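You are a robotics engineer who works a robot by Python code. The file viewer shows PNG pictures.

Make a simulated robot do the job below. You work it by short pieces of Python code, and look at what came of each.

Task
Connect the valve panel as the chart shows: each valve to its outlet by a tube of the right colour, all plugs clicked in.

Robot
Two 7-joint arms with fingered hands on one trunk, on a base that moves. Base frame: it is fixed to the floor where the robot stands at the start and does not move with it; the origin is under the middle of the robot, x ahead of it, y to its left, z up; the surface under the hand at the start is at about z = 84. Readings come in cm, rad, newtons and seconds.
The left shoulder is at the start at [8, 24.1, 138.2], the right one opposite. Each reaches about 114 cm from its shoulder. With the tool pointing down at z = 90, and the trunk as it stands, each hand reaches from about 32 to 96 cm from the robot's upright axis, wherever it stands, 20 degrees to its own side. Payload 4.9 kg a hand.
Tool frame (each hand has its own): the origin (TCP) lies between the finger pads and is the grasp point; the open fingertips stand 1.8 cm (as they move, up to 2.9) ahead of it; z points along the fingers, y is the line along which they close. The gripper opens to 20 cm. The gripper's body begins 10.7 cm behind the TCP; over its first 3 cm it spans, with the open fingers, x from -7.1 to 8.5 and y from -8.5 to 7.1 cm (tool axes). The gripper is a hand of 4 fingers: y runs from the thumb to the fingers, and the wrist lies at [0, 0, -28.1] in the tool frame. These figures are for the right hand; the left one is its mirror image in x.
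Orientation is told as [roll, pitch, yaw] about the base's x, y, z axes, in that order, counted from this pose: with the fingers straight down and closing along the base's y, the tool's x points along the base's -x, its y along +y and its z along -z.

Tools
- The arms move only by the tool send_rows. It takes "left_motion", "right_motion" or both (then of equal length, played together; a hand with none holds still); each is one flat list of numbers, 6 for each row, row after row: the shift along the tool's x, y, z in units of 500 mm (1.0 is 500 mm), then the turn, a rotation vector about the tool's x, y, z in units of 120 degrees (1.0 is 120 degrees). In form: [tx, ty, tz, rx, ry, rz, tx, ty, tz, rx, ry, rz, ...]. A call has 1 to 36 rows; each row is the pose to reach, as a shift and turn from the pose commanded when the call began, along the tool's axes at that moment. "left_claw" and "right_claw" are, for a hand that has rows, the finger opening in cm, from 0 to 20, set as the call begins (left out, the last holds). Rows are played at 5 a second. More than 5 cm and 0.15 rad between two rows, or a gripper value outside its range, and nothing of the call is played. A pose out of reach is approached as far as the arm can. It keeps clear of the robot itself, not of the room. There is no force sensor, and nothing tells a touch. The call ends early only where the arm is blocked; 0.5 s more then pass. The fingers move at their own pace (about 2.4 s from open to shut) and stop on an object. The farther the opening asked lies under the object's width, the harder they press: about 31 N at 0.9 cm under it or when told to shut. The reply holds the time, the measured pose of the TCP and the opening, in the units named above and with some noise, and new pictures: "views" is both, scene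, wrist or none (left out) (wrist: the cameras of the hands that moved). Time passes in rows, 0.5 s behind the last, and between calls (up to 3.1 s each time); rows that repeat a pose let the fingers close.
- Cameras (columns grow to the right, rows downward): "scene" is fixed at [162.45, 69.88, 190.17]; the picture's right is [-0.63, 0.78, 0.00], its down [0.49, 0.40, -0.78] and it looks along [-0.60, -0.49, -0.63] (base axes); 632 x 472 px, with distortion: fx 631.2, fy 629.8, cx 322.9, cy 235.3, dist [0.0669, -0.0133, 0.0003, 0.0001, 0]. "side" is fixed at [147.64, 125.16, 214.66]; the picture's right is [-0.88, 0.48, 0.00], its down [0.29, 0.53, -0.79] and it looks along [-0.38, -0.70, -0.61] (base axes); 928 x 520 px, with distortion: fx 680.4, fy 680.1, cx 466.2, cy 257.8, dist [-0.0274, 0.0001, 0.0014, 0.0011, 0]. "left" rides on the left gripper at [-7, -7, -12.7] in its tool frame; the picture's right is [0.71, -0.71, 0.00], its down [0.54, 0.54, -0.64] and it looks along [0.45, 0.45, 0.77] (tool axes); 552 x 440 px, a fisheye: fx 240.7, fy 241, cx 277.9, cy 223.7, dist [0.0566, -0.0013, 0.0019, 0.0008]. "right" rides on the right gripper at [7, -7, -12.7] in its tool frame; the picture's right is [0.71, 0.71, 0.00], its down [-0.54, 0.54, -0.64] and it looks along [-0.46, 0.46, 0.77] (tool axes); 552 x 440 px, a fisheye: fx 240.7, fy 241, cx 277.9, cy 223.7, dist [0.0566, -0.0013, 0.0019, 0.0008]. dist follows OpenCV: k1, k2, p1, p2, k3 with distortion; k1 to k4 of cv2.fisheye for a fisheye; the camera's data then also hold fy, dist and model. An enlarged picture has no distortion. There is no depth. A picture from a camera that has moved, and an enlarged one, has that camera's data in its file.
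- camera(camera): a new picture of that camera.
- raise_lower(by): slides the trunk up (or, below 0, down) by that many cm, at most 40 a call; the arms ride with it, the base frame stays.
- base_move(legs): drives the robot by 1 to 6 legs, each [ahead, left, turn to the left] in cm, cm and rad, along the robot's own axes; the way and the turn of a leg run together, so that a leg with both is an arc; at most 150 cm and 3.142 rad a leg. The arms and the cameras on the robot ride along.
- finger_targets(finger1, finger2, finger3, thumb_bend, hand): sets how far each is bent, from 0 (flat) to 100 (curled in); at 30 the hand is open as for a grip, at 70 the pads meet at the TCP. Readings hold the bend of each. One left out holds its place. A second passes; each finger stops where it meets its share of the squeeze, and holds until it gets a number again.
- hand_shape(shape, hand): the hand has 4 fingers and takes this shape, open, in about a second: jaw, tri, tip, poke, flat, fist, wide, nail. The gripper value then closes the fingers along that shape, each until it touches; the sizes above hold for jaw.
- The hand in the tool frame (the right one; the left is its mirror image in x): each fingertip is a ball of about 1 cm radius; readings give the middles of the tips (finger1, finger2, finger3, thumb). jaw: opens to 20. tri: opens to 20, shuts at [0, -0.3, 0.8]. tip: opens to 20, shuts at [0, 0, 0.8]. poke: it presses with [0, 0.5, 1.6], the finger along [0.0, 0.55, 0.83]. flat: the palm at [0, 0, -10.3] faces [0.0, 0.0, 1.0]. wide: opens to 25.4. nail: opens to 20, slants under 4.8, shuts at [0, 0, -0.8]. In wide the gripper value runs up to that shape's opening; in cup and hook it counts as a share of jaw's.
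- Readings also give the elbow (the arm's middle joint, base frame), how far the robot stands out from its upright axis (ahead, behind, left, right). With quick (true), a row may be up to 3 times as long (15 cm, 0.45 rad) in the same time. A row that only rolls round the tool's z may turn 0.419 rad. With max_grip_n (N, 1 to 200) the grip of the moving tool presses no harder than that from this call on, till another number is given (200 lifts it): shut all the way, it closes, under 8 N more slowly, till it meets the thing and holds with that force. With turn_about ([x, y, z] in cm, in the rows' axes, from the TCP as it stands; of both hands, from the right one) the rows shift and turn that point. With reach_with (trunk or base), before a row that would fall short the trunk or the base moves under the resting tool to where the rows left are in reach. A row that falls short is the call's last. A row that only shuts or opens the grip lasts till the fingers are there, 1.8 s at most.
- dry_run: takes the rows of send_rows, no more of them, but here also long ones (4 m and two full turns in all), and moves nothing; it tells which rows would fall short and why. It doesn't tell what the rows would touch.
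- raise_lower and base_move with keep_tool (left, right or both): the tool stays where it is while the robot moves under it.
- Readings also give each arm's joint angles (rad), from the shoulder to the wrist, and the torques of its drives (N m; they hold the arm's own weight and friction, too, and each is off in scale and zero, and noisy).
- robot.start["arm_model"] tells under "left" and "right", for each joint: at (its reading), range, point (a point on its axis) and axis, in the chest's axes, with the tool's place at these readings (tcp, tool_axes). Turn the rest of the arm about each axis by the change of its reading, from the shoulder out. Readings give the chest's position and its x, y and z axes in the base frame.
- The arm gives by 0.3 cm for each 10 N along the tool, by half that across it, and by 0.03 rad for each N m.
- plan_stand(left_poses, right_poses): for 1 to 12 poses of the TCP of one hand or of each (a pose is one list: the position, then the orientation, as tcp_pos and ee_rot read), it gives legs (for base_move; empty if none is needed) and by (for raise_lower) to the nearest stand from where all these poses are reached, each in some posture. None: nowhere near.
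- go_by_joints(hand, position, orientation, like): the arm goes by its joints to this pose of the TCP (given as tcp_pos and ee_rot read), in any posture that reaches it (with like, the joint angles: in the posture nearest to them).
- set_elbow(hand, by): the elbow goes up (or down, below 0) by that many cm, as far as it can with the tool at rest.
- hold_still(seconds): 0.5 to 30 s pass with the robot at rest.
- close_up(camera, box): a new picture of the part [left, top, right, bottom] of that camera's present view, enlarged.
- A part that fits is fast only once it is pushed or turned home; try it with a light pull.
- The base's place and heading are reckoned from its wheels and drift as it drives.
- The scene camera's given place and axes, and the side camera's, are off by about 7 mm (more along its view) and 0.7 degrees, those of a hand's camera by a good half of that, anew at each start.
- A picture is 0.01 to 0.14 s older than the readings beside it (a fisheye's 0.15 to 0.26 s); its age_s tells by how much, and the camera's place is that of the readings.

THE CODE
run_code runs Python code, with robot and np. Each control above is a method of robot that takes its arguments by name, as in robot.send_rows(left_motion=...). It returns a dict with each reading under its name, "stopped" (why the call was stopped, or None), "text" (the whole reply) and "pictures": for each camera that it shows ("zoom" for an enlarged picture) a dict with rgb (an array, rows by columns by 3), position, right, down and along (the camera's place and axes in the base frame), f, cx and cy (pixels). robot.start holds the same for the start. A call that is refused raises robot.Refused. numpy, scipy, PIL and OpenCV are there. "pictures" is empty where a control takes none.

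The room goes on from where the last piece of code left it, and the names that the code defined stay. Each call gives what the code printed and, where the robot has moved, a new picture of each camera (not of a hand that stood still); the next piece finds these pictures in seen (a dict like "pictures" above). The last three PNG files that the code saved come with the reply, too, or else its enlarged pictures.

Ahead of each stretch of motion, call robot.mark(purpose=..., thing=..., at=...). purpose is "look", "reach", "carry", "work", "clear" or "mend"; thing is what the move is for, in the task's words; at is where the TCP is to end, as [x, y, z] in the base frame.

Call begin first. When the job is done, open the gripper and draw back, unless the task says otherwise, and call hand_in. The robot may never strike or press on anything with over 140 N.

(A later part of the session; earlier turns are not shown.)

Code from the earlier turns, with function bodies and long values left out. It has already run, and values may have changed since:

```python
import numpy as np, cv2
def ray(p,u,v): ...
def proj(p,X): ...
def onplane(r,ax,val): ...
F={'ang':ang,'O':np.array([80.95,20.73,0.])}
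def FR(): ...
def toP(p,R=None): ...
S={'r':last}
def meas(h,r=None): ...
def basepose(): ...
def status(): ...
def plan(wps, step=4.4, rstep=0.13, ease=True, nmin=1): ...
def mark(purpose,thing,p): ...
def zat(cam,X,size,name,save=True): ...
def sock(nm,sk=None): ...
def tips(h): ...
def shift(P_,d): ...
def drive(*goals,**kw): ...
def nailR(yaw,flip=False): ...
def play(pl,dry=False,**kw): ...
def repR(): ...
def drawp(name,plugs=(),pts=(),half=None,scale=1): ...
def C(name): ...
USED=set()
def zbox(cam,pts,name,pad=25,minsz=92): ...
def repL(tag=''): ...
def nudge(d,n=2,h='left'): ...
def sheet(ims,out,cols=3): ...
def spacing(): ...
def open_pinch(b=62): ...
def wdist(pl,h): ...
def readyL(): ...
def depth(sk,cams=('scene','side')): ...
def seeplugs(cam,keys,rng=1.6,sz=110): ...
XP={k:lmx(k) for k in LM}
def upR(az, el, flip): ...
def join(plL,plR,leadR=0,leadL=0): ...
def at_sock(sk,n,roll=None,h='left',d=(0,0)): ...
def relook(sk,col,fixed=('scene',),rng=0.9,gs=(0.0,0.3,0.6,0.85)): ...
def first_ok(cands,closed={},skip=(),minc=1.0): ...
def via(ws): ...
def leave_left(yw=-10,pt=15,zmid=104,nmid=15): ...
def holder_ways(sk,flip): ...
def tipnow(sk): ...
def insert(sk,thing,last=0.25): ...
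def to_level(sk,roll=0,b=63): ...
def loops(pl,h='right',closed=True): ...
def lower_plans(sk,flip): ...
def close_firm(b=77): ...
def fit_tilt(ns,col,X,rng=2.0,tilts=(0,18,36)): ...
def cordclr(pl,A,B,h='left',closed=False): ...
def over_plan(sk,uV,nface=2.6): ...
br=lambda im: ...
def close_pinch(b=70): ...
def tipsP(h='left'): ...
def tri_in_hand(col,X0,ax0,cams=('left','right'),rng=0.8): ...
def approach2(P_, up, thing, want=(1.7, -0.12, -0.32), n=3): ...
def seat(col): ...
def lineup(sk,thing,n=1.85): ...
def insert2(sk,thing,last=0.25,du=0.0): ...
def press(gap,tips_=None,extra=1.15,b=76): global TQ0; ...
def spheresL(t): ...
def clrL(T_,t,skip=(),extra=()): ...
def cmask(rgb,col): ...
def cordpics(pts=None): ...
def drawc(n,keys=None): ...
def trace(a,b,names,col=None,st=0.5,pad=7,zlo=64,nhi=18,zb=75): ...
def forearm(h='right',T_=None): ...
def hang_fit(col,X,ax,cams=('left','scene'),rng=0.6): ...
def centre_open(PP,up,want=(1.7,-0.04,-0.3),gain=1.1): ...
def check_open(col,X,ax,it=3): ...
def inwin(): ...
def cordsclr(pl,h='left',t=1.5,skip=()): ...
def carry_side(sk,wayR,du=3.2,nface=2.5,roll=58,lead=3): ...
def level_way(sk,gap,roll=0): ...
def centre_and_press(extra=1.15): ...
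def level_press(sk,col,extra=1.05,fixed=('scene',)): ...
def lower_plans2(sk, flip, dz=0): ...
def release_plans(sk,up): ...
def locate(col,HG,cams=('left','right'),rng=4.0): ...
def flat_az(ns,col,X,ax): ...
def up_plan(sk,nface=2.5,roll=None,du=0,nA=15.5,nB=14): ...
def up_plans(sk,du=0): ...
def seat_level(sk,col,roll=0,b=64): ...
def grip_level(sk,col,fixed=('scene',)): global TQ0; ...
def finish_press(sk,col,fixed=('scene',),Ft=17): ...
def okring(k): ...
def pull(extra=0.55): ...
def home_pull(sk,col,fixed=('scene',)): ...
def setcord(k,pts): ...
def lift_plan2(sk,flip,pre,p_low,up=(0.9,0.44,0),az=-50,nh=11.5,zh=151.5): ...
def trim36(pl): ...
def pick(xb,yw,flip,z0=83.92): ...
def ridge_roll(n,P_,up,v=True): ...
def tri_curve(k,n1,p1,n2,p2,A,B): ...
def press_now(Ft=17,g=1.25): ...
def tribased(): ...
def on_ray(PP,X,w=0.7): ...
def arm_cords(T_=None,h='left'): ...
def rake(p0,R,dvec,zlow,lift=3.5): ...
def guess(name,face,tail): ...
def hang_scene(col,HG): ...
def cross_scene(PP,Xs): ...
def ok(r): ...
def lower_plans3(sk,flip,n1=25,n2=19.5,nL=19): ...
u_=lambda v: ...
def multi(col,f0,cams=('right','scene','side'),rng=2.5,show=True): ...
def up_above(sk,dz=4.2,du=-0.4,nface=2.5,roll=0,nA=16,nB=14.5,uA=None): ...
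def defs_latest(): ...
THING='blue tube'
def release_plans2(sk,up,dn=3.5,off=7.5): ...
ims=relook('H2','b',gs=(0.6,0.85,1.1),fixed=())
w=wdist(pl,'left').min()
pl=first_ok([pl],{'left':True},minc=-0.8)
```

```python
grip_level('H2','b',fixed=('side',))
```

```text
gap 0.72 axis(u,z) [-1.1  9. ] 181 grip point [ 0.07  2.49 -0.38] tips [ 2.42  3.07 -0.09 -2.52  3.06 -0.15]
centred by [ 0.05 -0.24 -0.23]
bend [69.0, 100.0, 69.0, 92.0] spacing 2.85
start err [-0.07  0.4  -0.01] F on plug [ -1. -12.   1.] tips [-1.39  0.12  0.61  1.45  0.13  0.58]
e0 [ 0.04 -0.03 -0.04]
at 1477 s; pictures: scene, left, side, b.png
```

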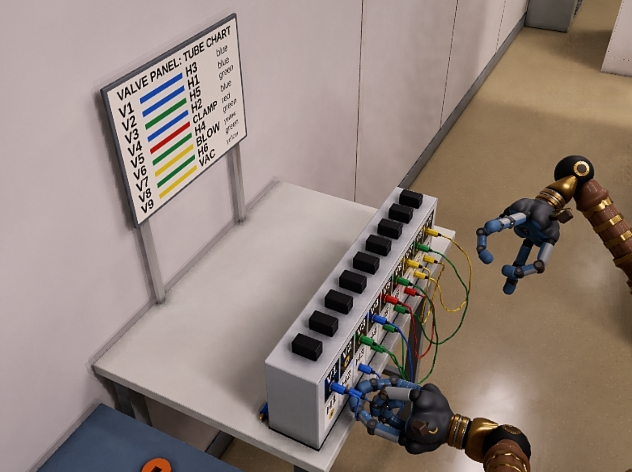

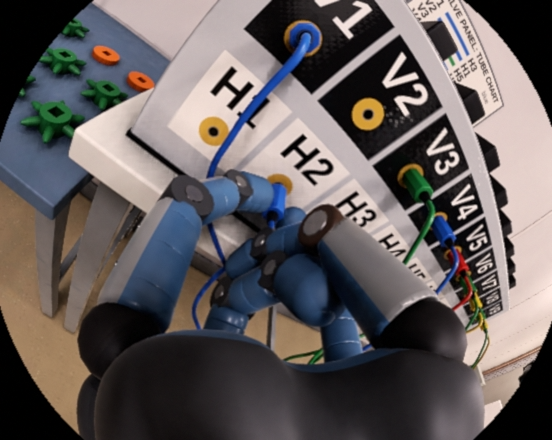

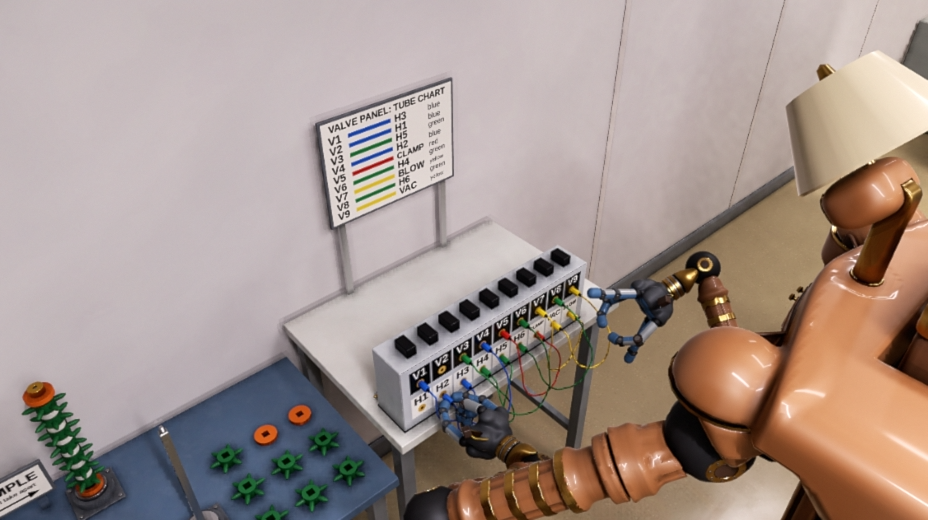

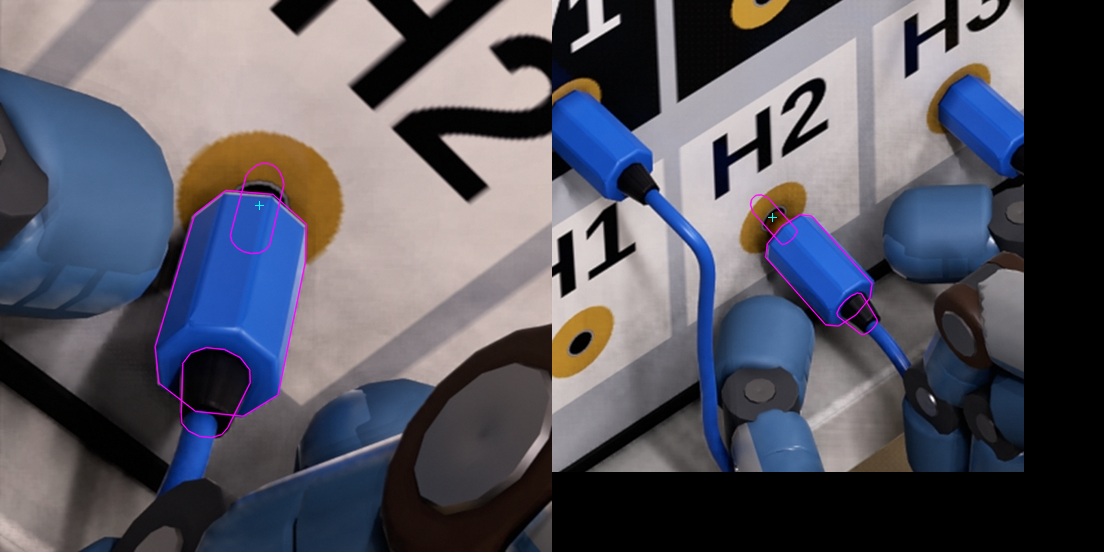

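```python
ims=relook('H2','b',gs=(0.35,0.6),fixed=('side',)); sheet(ims,'b',2)
if 0.3<S['gap']<0.8 and np.abs(S['ctr'][[0,2]]).max()<0.3: press_now()
```

```text
gap 0.69 axis(u,z) [-2.   3.7] 99 grip point [ 0.07  2.49 -0.18] tips [ 1.45  2.82 -0.16 -1.39  2.85 -0.18]
push [-0.09 -1.01  0.23] from F 12
push err [-0.03  0.63 -0.04] F on plug [ -2. -19.   1.] tips [-1.39  0.12  0.61  1.45  0.13  0.58]
spacing 2.84
at 1479 s; pictures: scene, left, side, b.png
```

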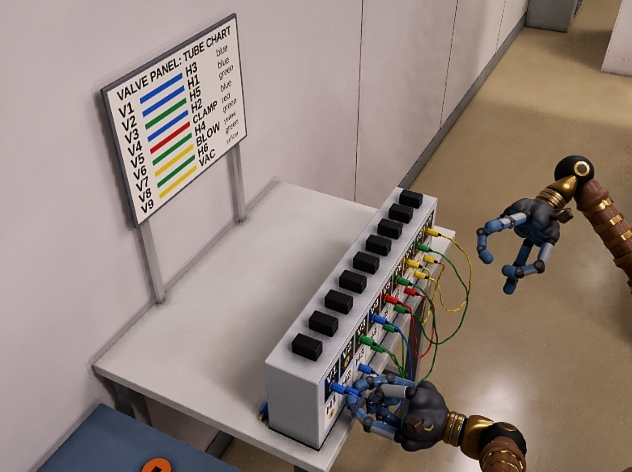

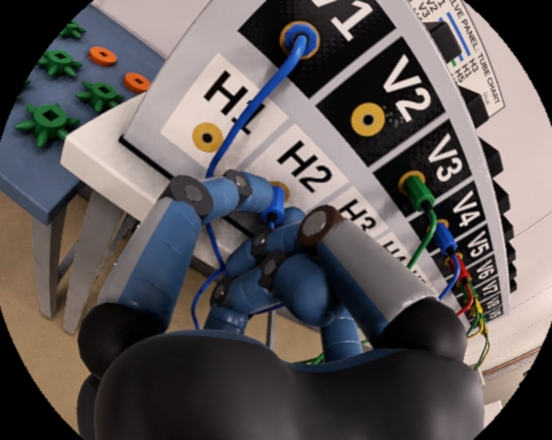

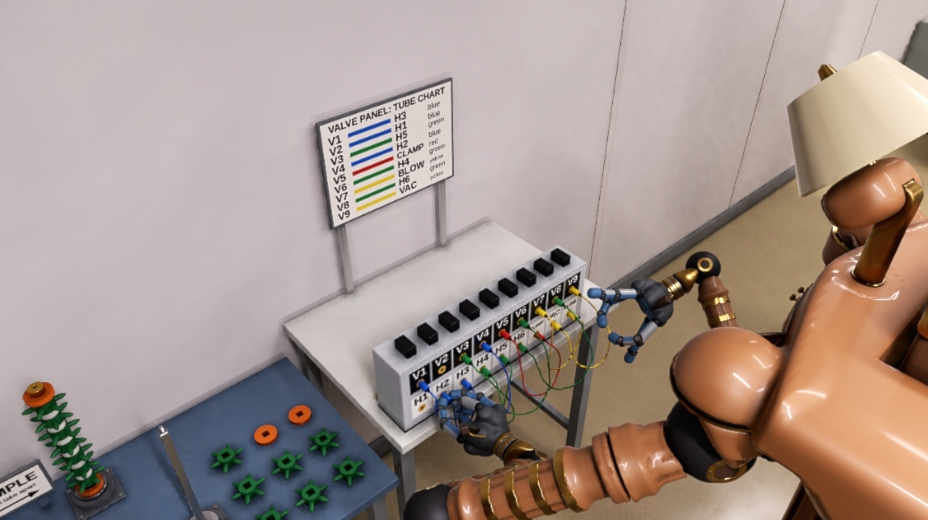

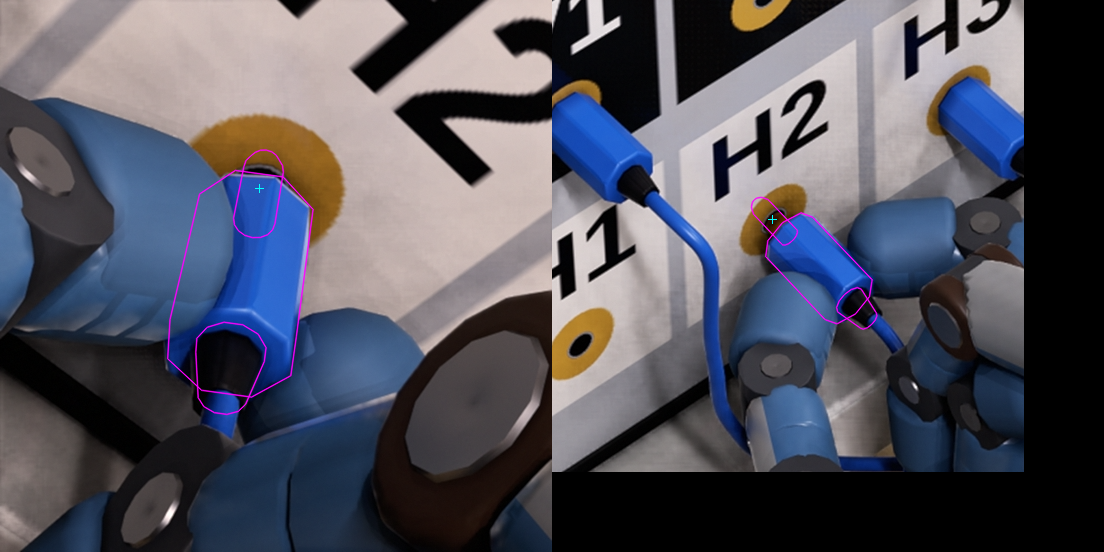

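```python
home_pull('H2','b',fixed=('side',))
```

```text
gap 0.03 axis(u,z) [-0.1  2.2] 124 grip point [-0.01  1.83 -0.07] tips [ 1.39  2.01  0.09 -1.45  2.03  0.08]
 err [-0.03  0.63 -0.04] F on plug [ -2. -19.   1.] tips [-1.39  0.12  0.61  1.45  0.13  0.58]
pull 1.24 err [-0.08 -0.36  0.16] F on plug [0. 3. 2.] tips [-1.49  0.14  0.63  1.45  0.13  0.58]
spacing 2.94
at 1480 s; pictures: scene, side, b.png
```

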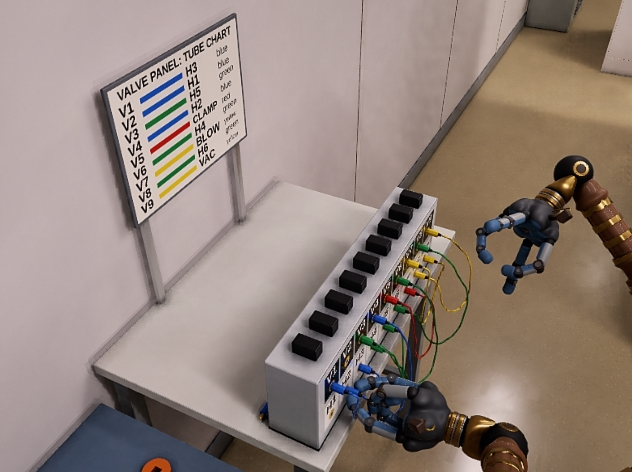

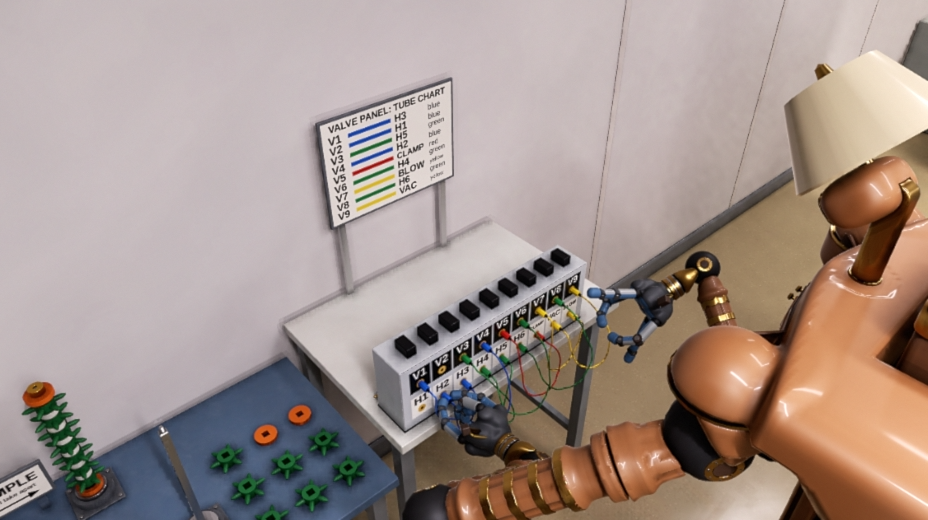

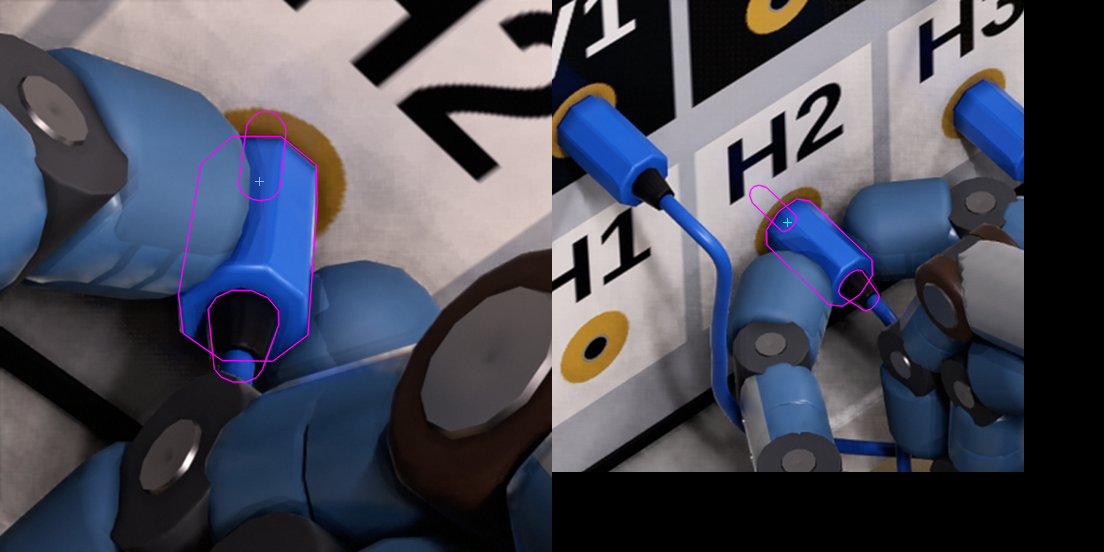

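```python
ims=depth('H2',cams=('side',)); USED.add('H2')
zat('scene',sock('H2')+[0,8,-5],150,'q1',0); zat('side',sock('H2')+[0,8,-5],170,'q2',0); zat('right',sock('H2')+[0,8,-5],170,'q5',0)
sheet([br(drawp(n_,[],[])) for n_ in ('q1','q2','q5')]+[cv2.resize(ims[0],None,fx=2,fy=2)],'a',2)
YW=np.radians(180); B1=np.array([-15,49.5,np.radians(-90)]); dB=np.r_[B1[:2]-basepose()[:2],0]
Tt_=(np.array([-23.2,-26,118.]),nailR(YW,False)); R3=shift(Tt_,-dB); print(R3[0])
pl=first_ok([join(leave_left(),via([((-14,14,116),upR(-8,45,True))]))],skip=('H2',),minc=-0.3)
if pl: print(len(pl['left']),wdist(pl,'right'),wdist(pl,'left')); cordsclr(pl,t=2.45); cordsclr(pl,'right')
print(clrL(toP(*meas('left')),2.45,skip=('H2',)))
```

```text
H2 ['side gap 0.06 ax [ 0.2 -0. ] n46']
[ -8.81  -2.78 118.  ]
rows 26 every row is in reach
left H3 0.9 (row 0, at [4.  0.  0.9]); panel 3.0 (row 0, at [-4.   0.   0.9]); table 4.4 (row 0, at [4.  0.  0.9])
right blocks 7.9 (row 7, at [-14.6   0.   -1. ]); panel 10.3 (row 6, at [-14.6   0.   -1. ]); V9 10.9 (row 0, at [ 0.   6.3 -4.6])
hands 23.8 (row 21)
candidate 0
26 [46. 45. 46. 47. 50. 53. 57. 61. 65. 69. 70. 70. 70. 70. 70. 70. 70. 70. 70. 70. 70. 70. 70. 70. 70. 70.] [55. 50. 47. 45. 43. 43. 43. 43. 44. 45. 46. 47. 48. 48. 49. 50. 50. 50. 50. 49. 48. 46. 45. 45. 44. 44.]
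left to cords: ['V1 [(0, 0.4), (1, 1.1)] at [ 4.45  0.   -1.2 ]']
right to cords: []
H3 0.5 [4.4, 0.0, -1.2] | panel 0.8 [-2.4, 0.0, 0.9] | table 3.3 [0.0, 2.7, -3.4]
at 1480 s; pictures: scene, side, a.png
```

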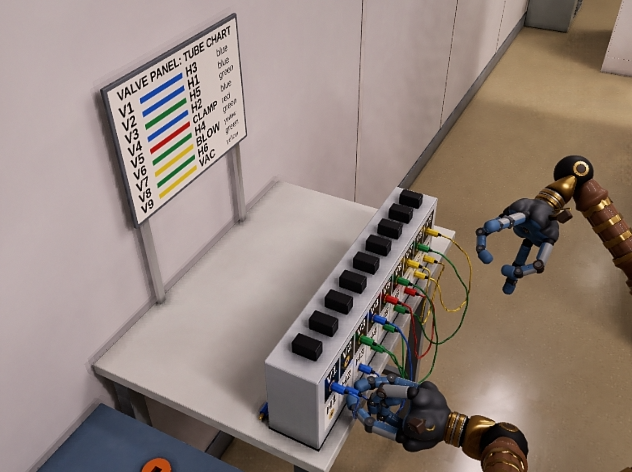

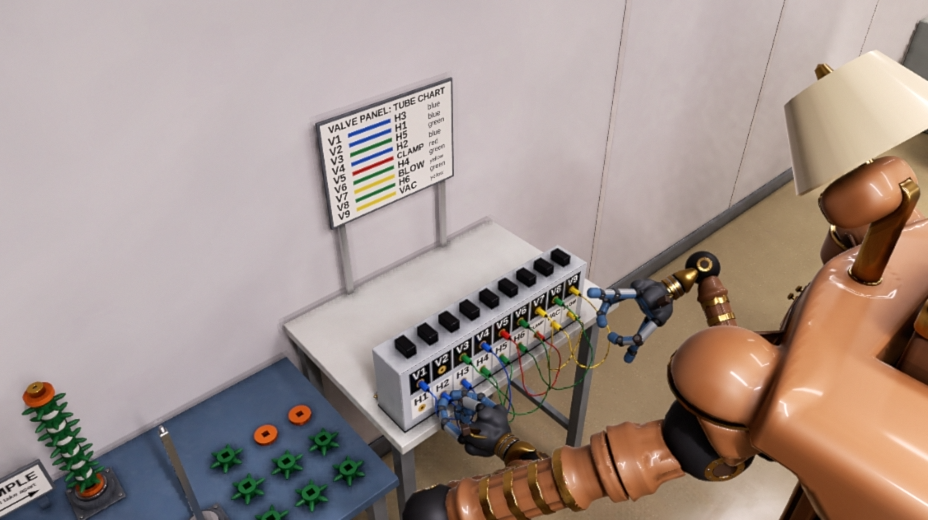

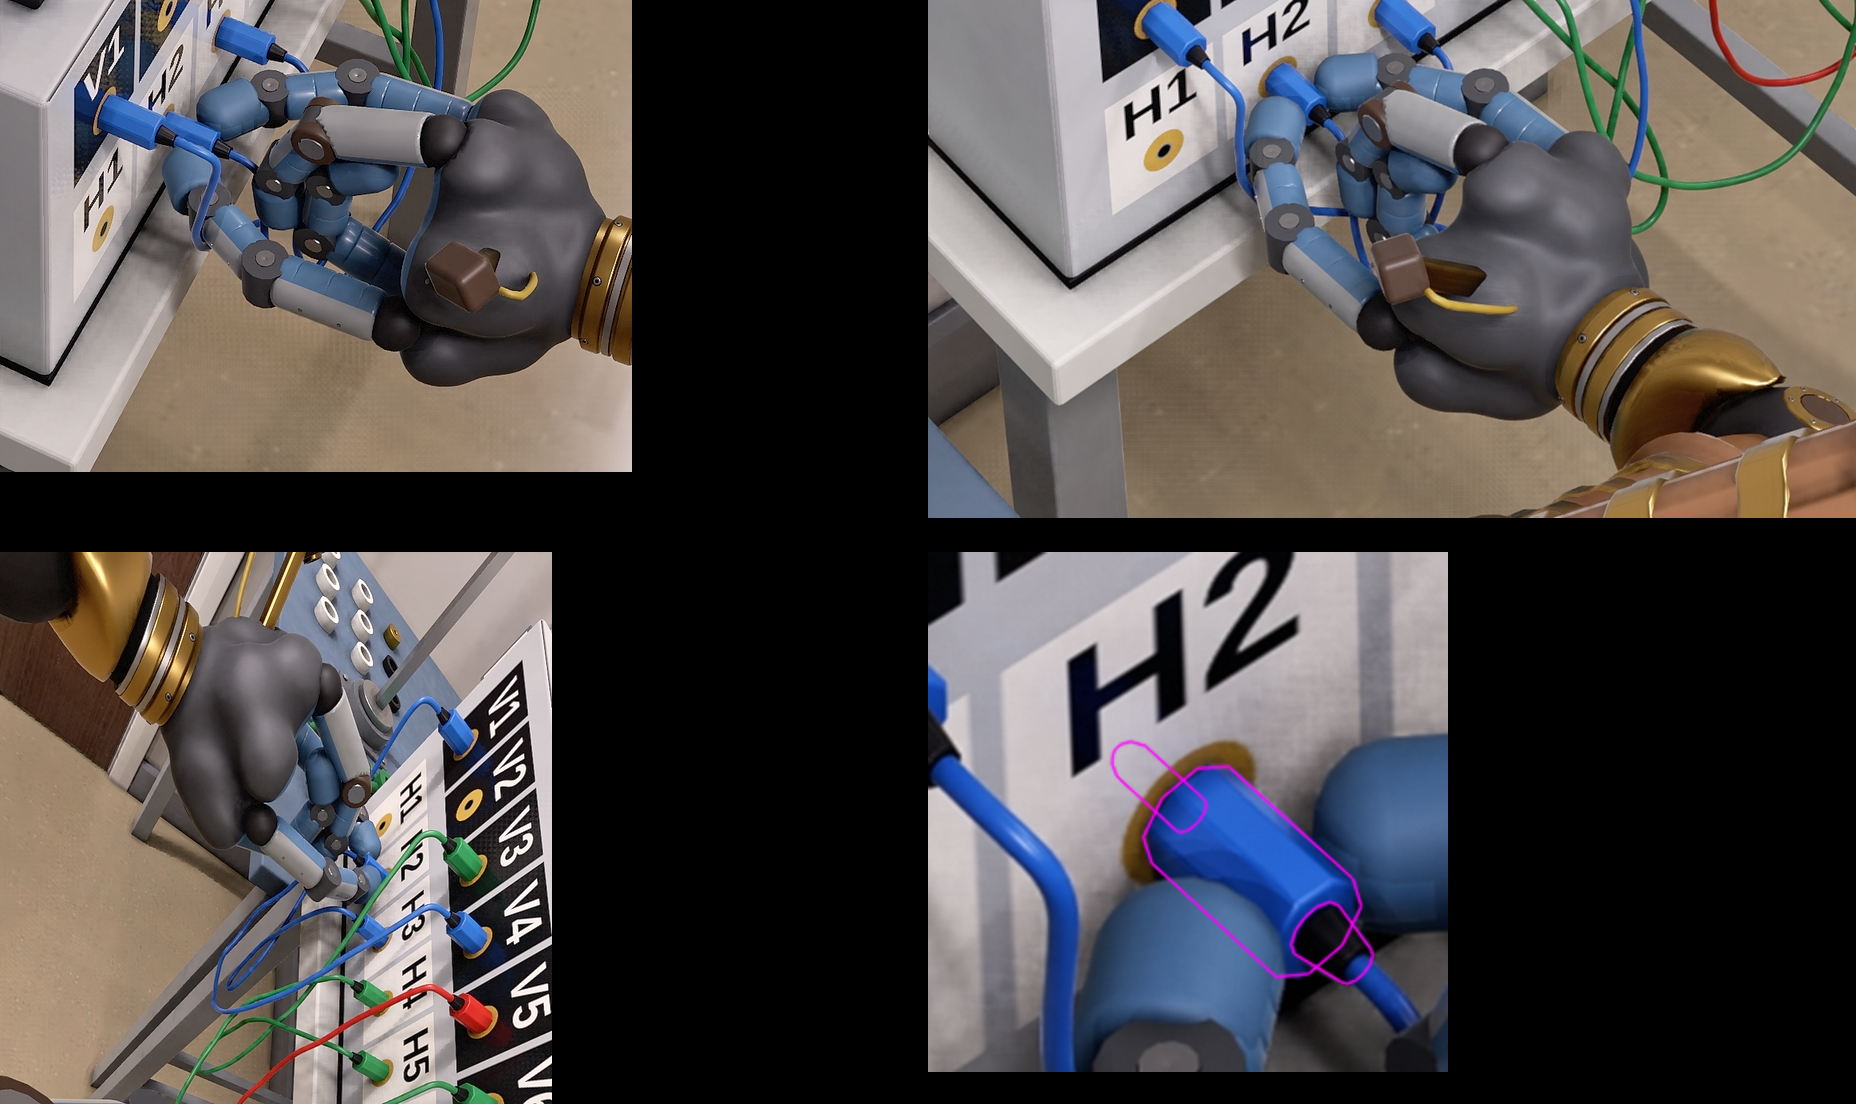

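```python
mark('clear',THING,pl['left'][-1][0]); open_pinch(64); play(pl,right_claw=20); status()
```

```text
bend [64.0, 100.0, 64.0, 93.0] spacing 4.90
t 1487.8 base [-0.61 72.75] -90.3 chest z 137.49
left tcp [ 28.84  13.67 120.96] err [-0.27  0.09 -0.04] [ 0.16 -0.03 -0.1 ] elbow [ 60.66  59.14 161.23] q [ 1.52  2.16 -1.9   2.27 -0.06  0.32  1.71] bend [64.0, 100.0, 64.0, 93.0]
right tcp [ -8.68  -2.87 117.94] err [ 0.13 -0.09 -0.06] [ 0.06  0.06 -0.28] elbow [-39.44  22.54 132.97] q [ 0.42  1.44 -1.21  1.47  1.39 -1.91  1.  ] bend [0.0, 30.0, 0.0, 30.0]
at 1488 s; pictures: scene, right, left, side
```

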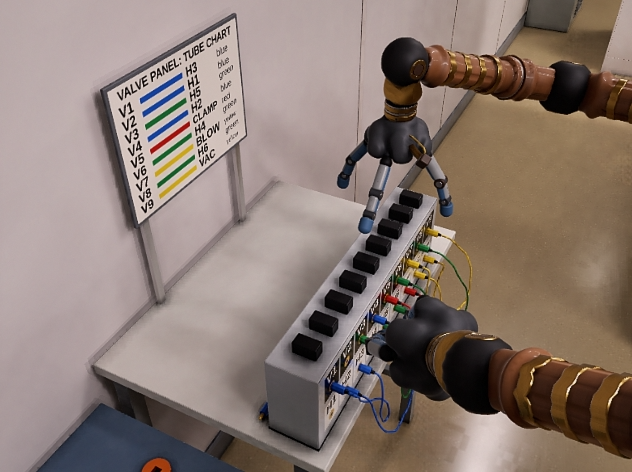

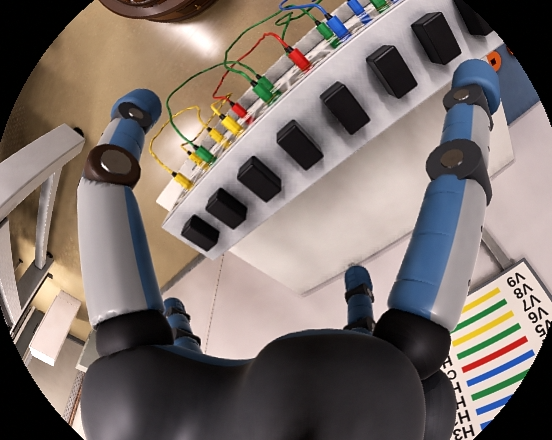

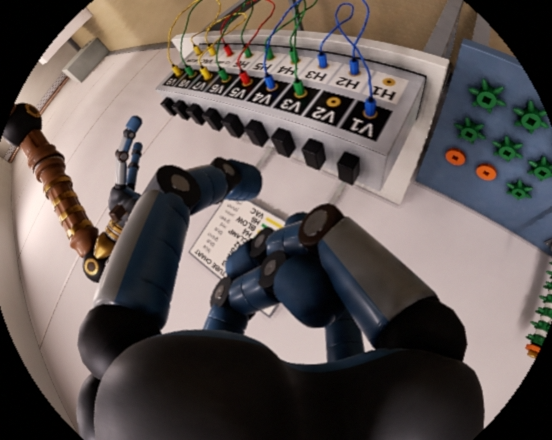

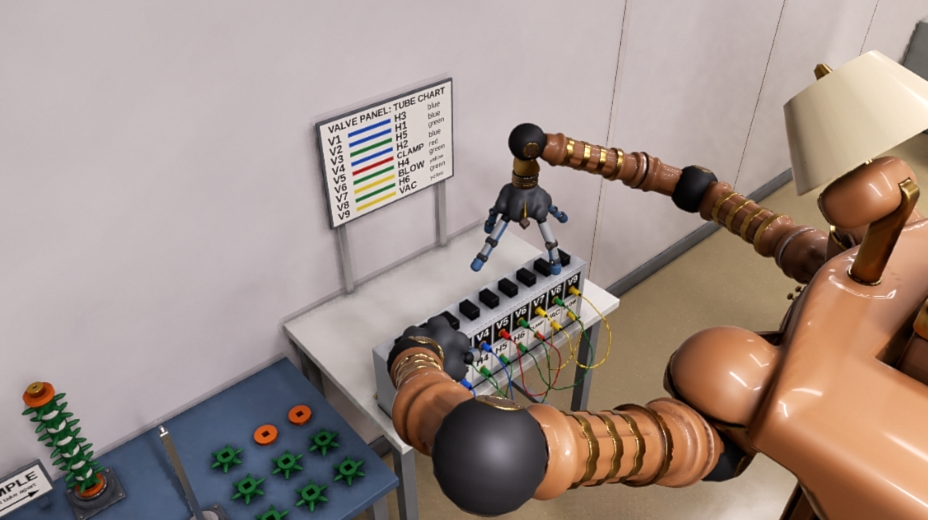

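```python
for k_ in ('H2','H3','V1','V3','V4'): depth(k_,('scene',))
mark('reach',THING,Tt_[0]); r=drive(B1); print(r.get('stopped')); status()
```

```text
H2 ['scene gap 0.04 ax [-0.1  0.2] n64']
H3 ['scene gap 0.04 ax [-0.3  0.5] n73']
V1 ['scene gap 0.03 ax [-0.4  0.6] n71']
V3 ['scene gap 0.05 ax [-0.6  0.3] n39']
V4 ['scene gap 0.04 ax [-0.7 -0.1] n74']
None
t 1491.5 base [-15.06  49.98] -89.8 chest z 137.69
left tcp [ 15.06  -8.8  121.05] err [0. 0. 0.] [0. 0. 0.] elbow [ 47.62  37.18 160.39] q [ 1.53  2.14 -1.89  2.27 -0.15  0.32  1.79] bend [64.0, 100.0, 64.0, 93.0]
right tcp [-22.31 -25.66 117.81] err [0. 0. 0.] [0. 0. 0.] elbow [-53.06  -0.42 132.9 ] q [ 0.42  1.44 -1.21  1.47  1.38 -1.91  1.  ] bend [0.0, 30.0, 0.0, 30.0]
at 1492 s; pictures: scene, right, left, side, 2122_zoom.png, 2123_zoom.png, 2124_zoom.png
```

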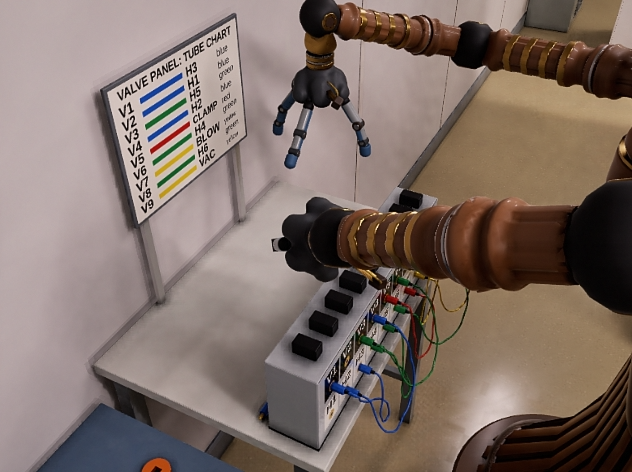

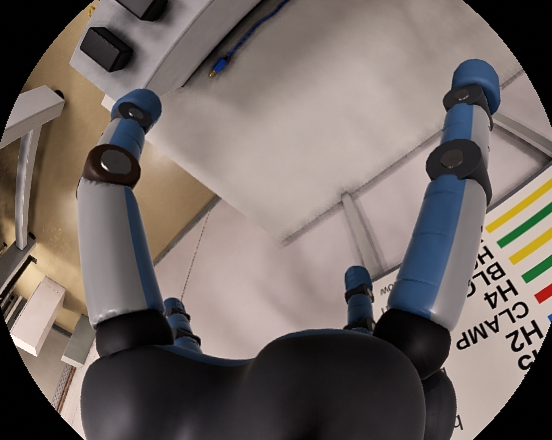

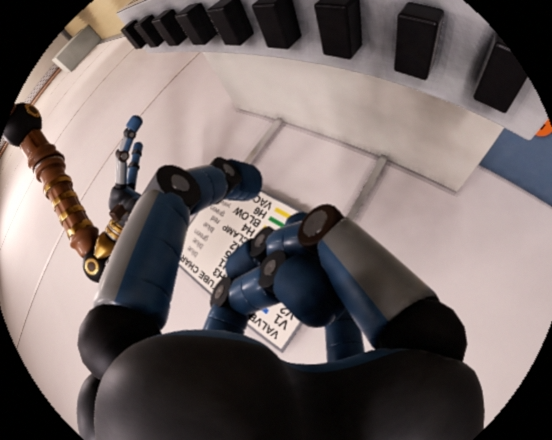

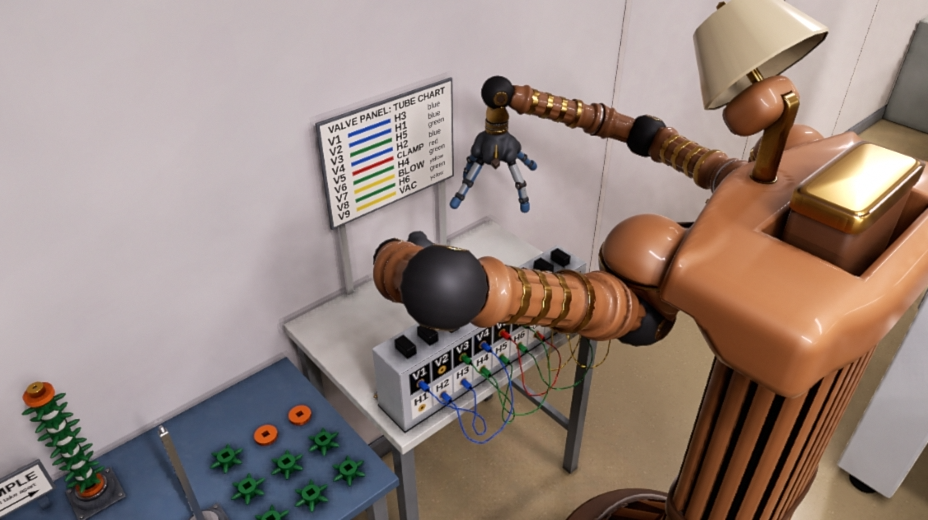

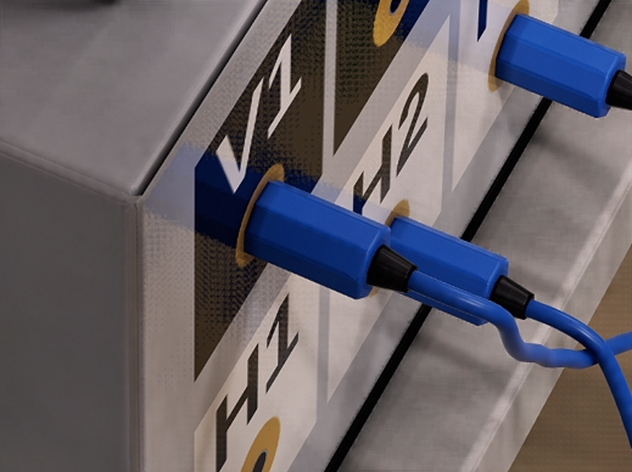

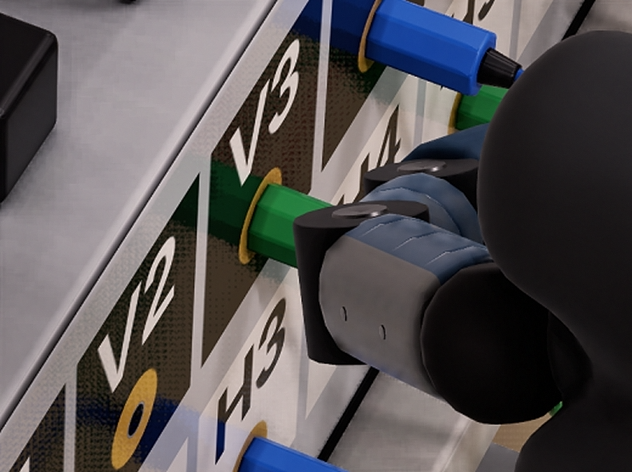

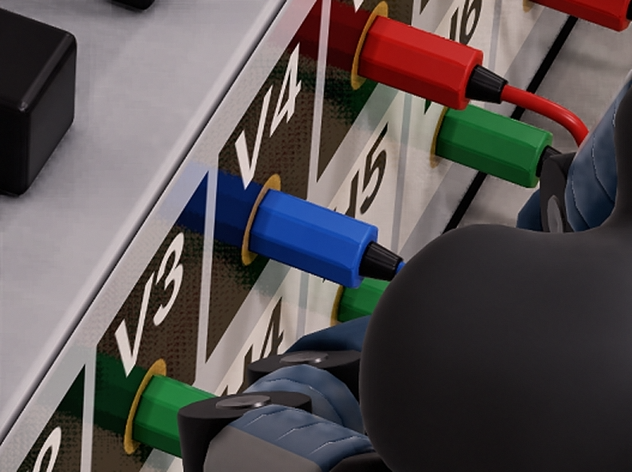

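```python
o=seeplugs('right',['b3R'],sz=70); d=o['b3R'][:2]-XP['b3R'][:2]; print(d)
zat('right',XP['b3R'][:3]+[0,2,5],150,'q1',0); im=C('q1')['rgb'].copy()
for P_ in ([[-30.6,-10.9,83.85],[0,-10.9,83.85]],[[-30.6,-10.9,83.85],[-30.6,-10.9,103.7]],[[-30.6,-10.9,103.7],[0,-10.9,103.7]]):
    q=proj(C('q1'),np.array(P_,float)); cv2.line(im,tuple(q[0].astype(int)),tuple(q[1].astype(int)),(255,0,255),1)
zbox('scene',[np.array(p,float) for p in [[4,2,100],[29,2,100],[4,12,70],[29,12,70]]],'cscene',pad=6); zbox('side',[np.array(p,float) for p in [[4,2,100],[29,2,100],[4,12,70],[29,12,70]]],'cside',pad=6)
sheet([im,C('cscene')['rgb'],C('cside')['rgb']],'b',3)
```

```text
b3R ['pb3R'] b [-24.91 -12.65  84.61] yaw -180.4 pitch 0.0 roll -0 ['82/92']
   d [-0.36  1.25]
[-0.36  1.25]
at 1492 s; pictures: a.png, b.png
```

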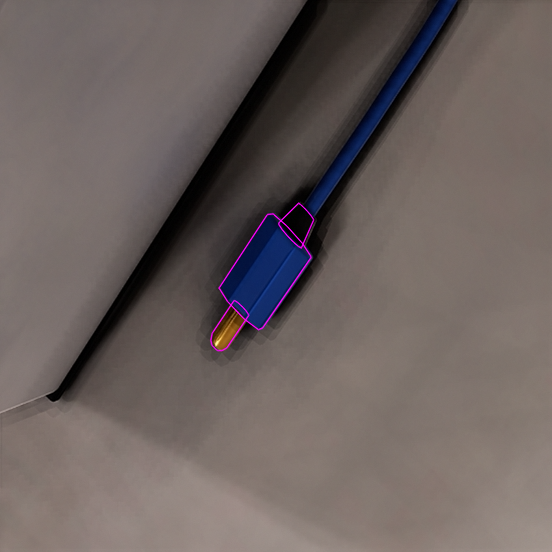

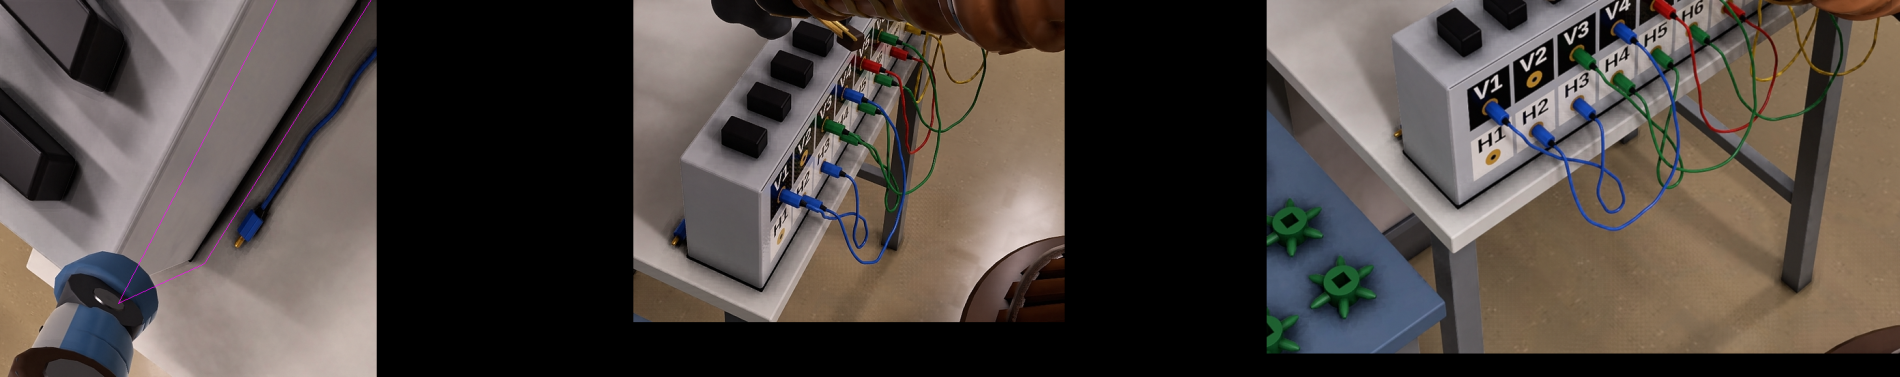

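```python
for q in ((57,402),(190,205),(321,2)): print('foot',onplane(ray(C('pb3R'),*q),2,83.85))
for q in ((52,392),(180,195),(305,2)): print('face bottom',onplane(ray(C('pb3R'),*q),2,84.25))
sheet([C('q1')['rgb']],'a',1)
tri_ims=[C('cscene')['rgb'],C('cside')['rgb']]; sheet(tri_ims,'b',2)
```

```text
foot [-31.57  -9.69  83.85]
foot [-24.04  -9.99  83.85]
foot [-17.59 -10.14  83.85]
face bottom [-31.29  -9.51  84.25]
face bottom [-23.98  -9.72  84.25]
face bottom [-17.89  -9.89  84.25]
at 1492 s; pictures: a.png, b.png
```

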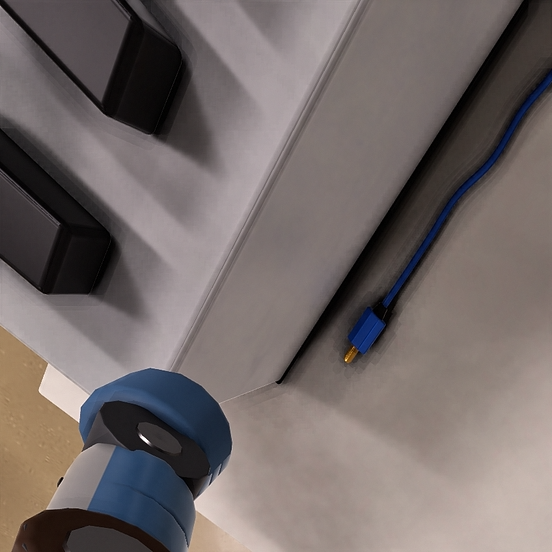

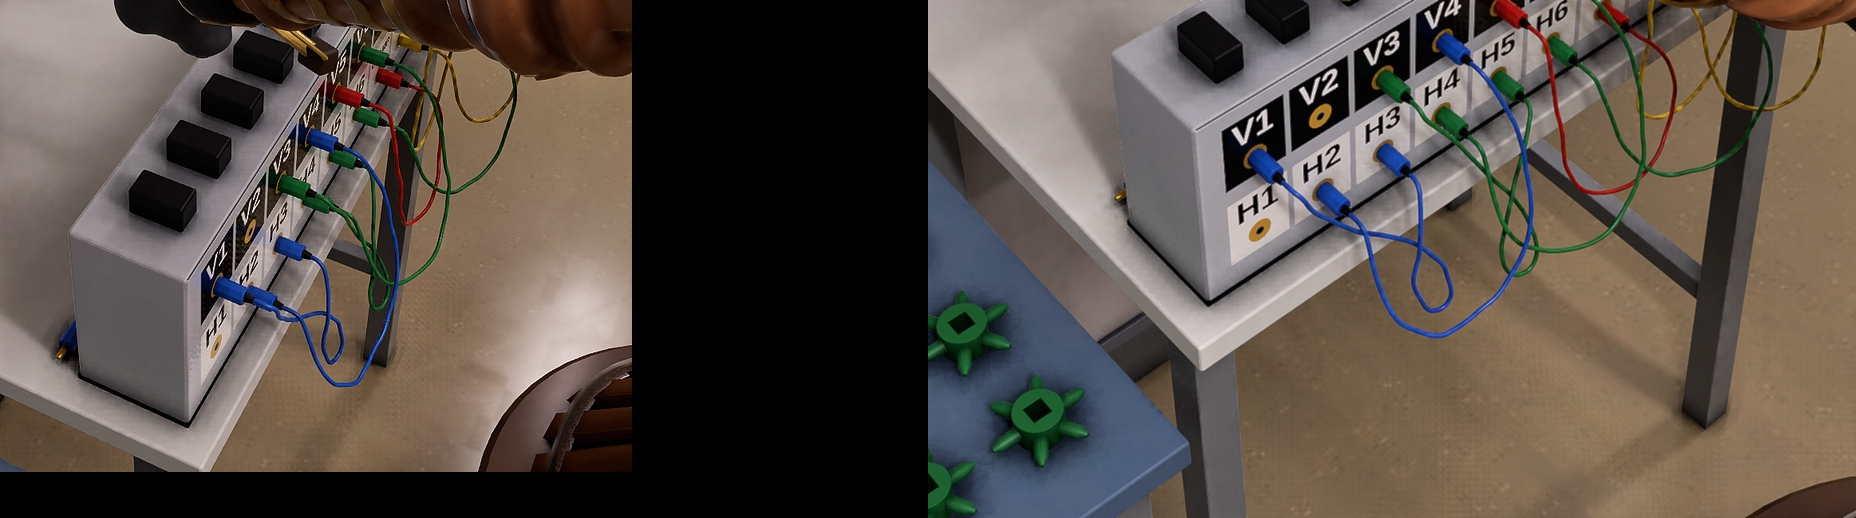

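```python
tri_curve('V4','cscene',[(342,146),(362,160),(382,200),(395,245),(398,285),(388,330),(370,368),(348,385),(330,378),(312,345),(298,318),(283,305)],'cside',[(542,57),(572,82),(597,130),(604,180),(596,235),(578,282),(545,318),(510,335),(480,325),(455,290),(440,245),(422,213)],sock('V4')+[0,3.6,0],sock('H2')+[0,3.6,0])
tri_curve('V1','cscene',[(250,300),(270,310),(285,319),(305,318),(325,312),(340,328),(341,352),(332,362),(325,350),(328,315),(327,275),(308,255)],'cside',[(353,180),(378,203),(410,224),(450,234),(490,244),(515,265),(522,295),(507,310),(487,290),(492,245),(493,200),(482,173)],sock('V1')+[0,3.6,0],sock('H3')+[0,3.6,0])
DSH=np.array([-0.36,1.2]); F['O']=F['O']-FR()@np.array([-DSH[0],-DSH[1],0]); status()
Rn=nailR(np.radians(179),False); T91=(np.array([-22.5,-23.9,91.]),Rn)
pl=plan({'right':[(np.array([-22.3,-25.6,102.]),Rn),T91]}); print(wdist(pl,'right')); pl=first_ok([pl]); print([T_[0].round(1).tolist() for T_ in pl['right']])
if pl: mark('reach',THING,[-22.4,-23.3,86]); play(pl); repR(); forearm()
```

```text
len 45.1 [[5.4, 3.3, 96.7], [3.3, 4.6, 93.0], [2.5, 6.0, 89.2], [3.1, 7.5, 86.6], [4.3, 8.9, 84.5], [5.9, 10.0, 82.5], [7.6, 10.6, 80.3], [9.6, 10.7, 78.2], [12.3, 10.6, 77.3], [15.6, 9.9, 77.7], [18.1, 8.3, 80.4], [19.0, 6.9, 84.2], [19.1, 5.5, 87.4], [19.2, 3.8, 89.3]]
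len 44.3 [[25.4, 3.2, 97.1], [24.5, 4.2, 95.5], [22.1, 4.9, 91.8], [19.1, 5.6, 88.8], [14.7, 5.8, 84.3], [11.7, 6.3, 79.2], [11.3, 6.7, 75.9], [13.4, 6.8, 76.2], [14.6, 6.3, 79.3], [14.2, 6.1, 81.9], [13.8, 5.9, 84.3], [13.5, 5.5, 86.8], [13.1, 4.9, 88.5], [12.5, 3.3, 88.6]]
t 1491.5 base [-14.7   48.78] -89.8 chest z 137.69
left tcp [ 15.42 -10.   121.05] err [0. 0. 0.] [0. 0. 0.] elbow [ 47.98  35.98 160.39] q [ 1.53  2.14 -1.89  2.27 -0.15  0.32  1.79] bend [64.0, 100.0, 64.0, 93.0]
right tcp [-21.95 -26.86 117.81] err [0. 0. 0.] [0. 0. 0.] elbow [-52.7   -1.62 132.9 ] q [ 0.42  1.44 -1.21  1.47  1.38 -1.91  1.  ] bend [0.0, 30.0, 0.0, 30.0]
[70. 69. 69. 69. 69. 69. 69. 69.]
rows 8 every row is in reach
right panel 4.1 (row 7, at [  7.   -7.  -12.7]); blocks 5.5 (row 7, at [  7.   -7.  -12.7]); table 7.0 (row 7, at [ 0.   2.3 -0.8])
candidate 0
[[-22.0, -26.8, 115.8], [-22.1, -26.5, 111.9], [-22.2, -26.2, 107.9], [-22.3, -25.8, 104.0], [-22.3, -25.4, 100.0], [-22.4, -24.8, 96.1], [-22.5, -24.1, 92.2], [-22.5, -23.9, 91.0]]
tcp [-22.36 -23.72  91.09] err [0.14 0.18 0.09] tips z [92.45 90.26 92.38 90.34] [  0.03  10.83   0.83   0.01 -11.11   0.75] open 19.91 tq [-0.87 31.77 13.49  4.78 -0.12  0.02  0.1 ]
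forearm axis to ['panel 16.8', 'blocks 14.4', 'chart 25.6'] elbow [-55.31   2.29 120.95]
at 1494 s; pictures: scene, right, side
```

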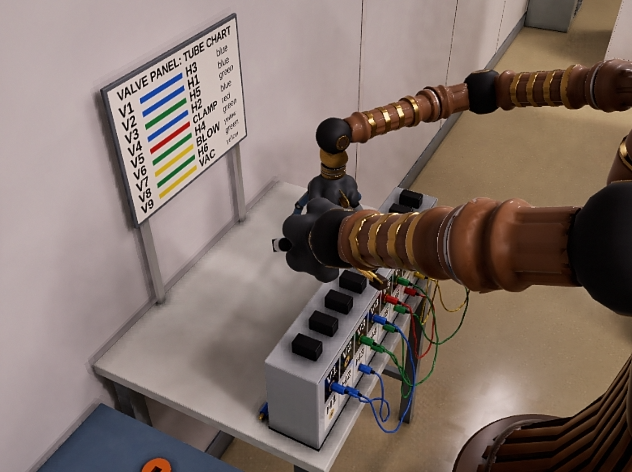

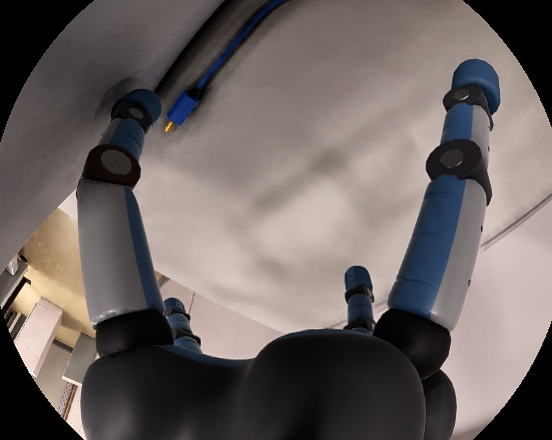

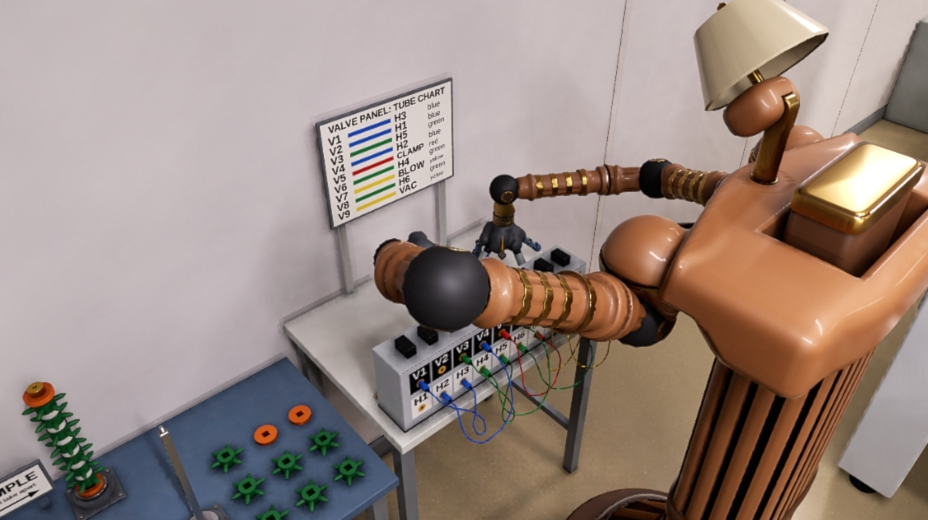

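```python
o=seeplugs('right',['b3R'],rng=1.0); xb=o['b3R']; print(tips('right'))
zat('right',tips('right')[3]+[0,0,1],150,'q1',0); sheet([br(C('q1')['rgb'])],'b',1)
```

```text
b3R ['pb3R'] b [-24.16 -13.78  84.61] yaw -180.5 pitch 0.0 roll -0 ['89/116']
   d [0.39 0.12]
[[ -7.78 -23.94  92.45]
 [-22.48 -34.55  90.26]
 [-37.01 -23.55  92.38]
 [-22.19 -12.62  90.34]]
at 1494 s; pictures: a.png, b.png
```

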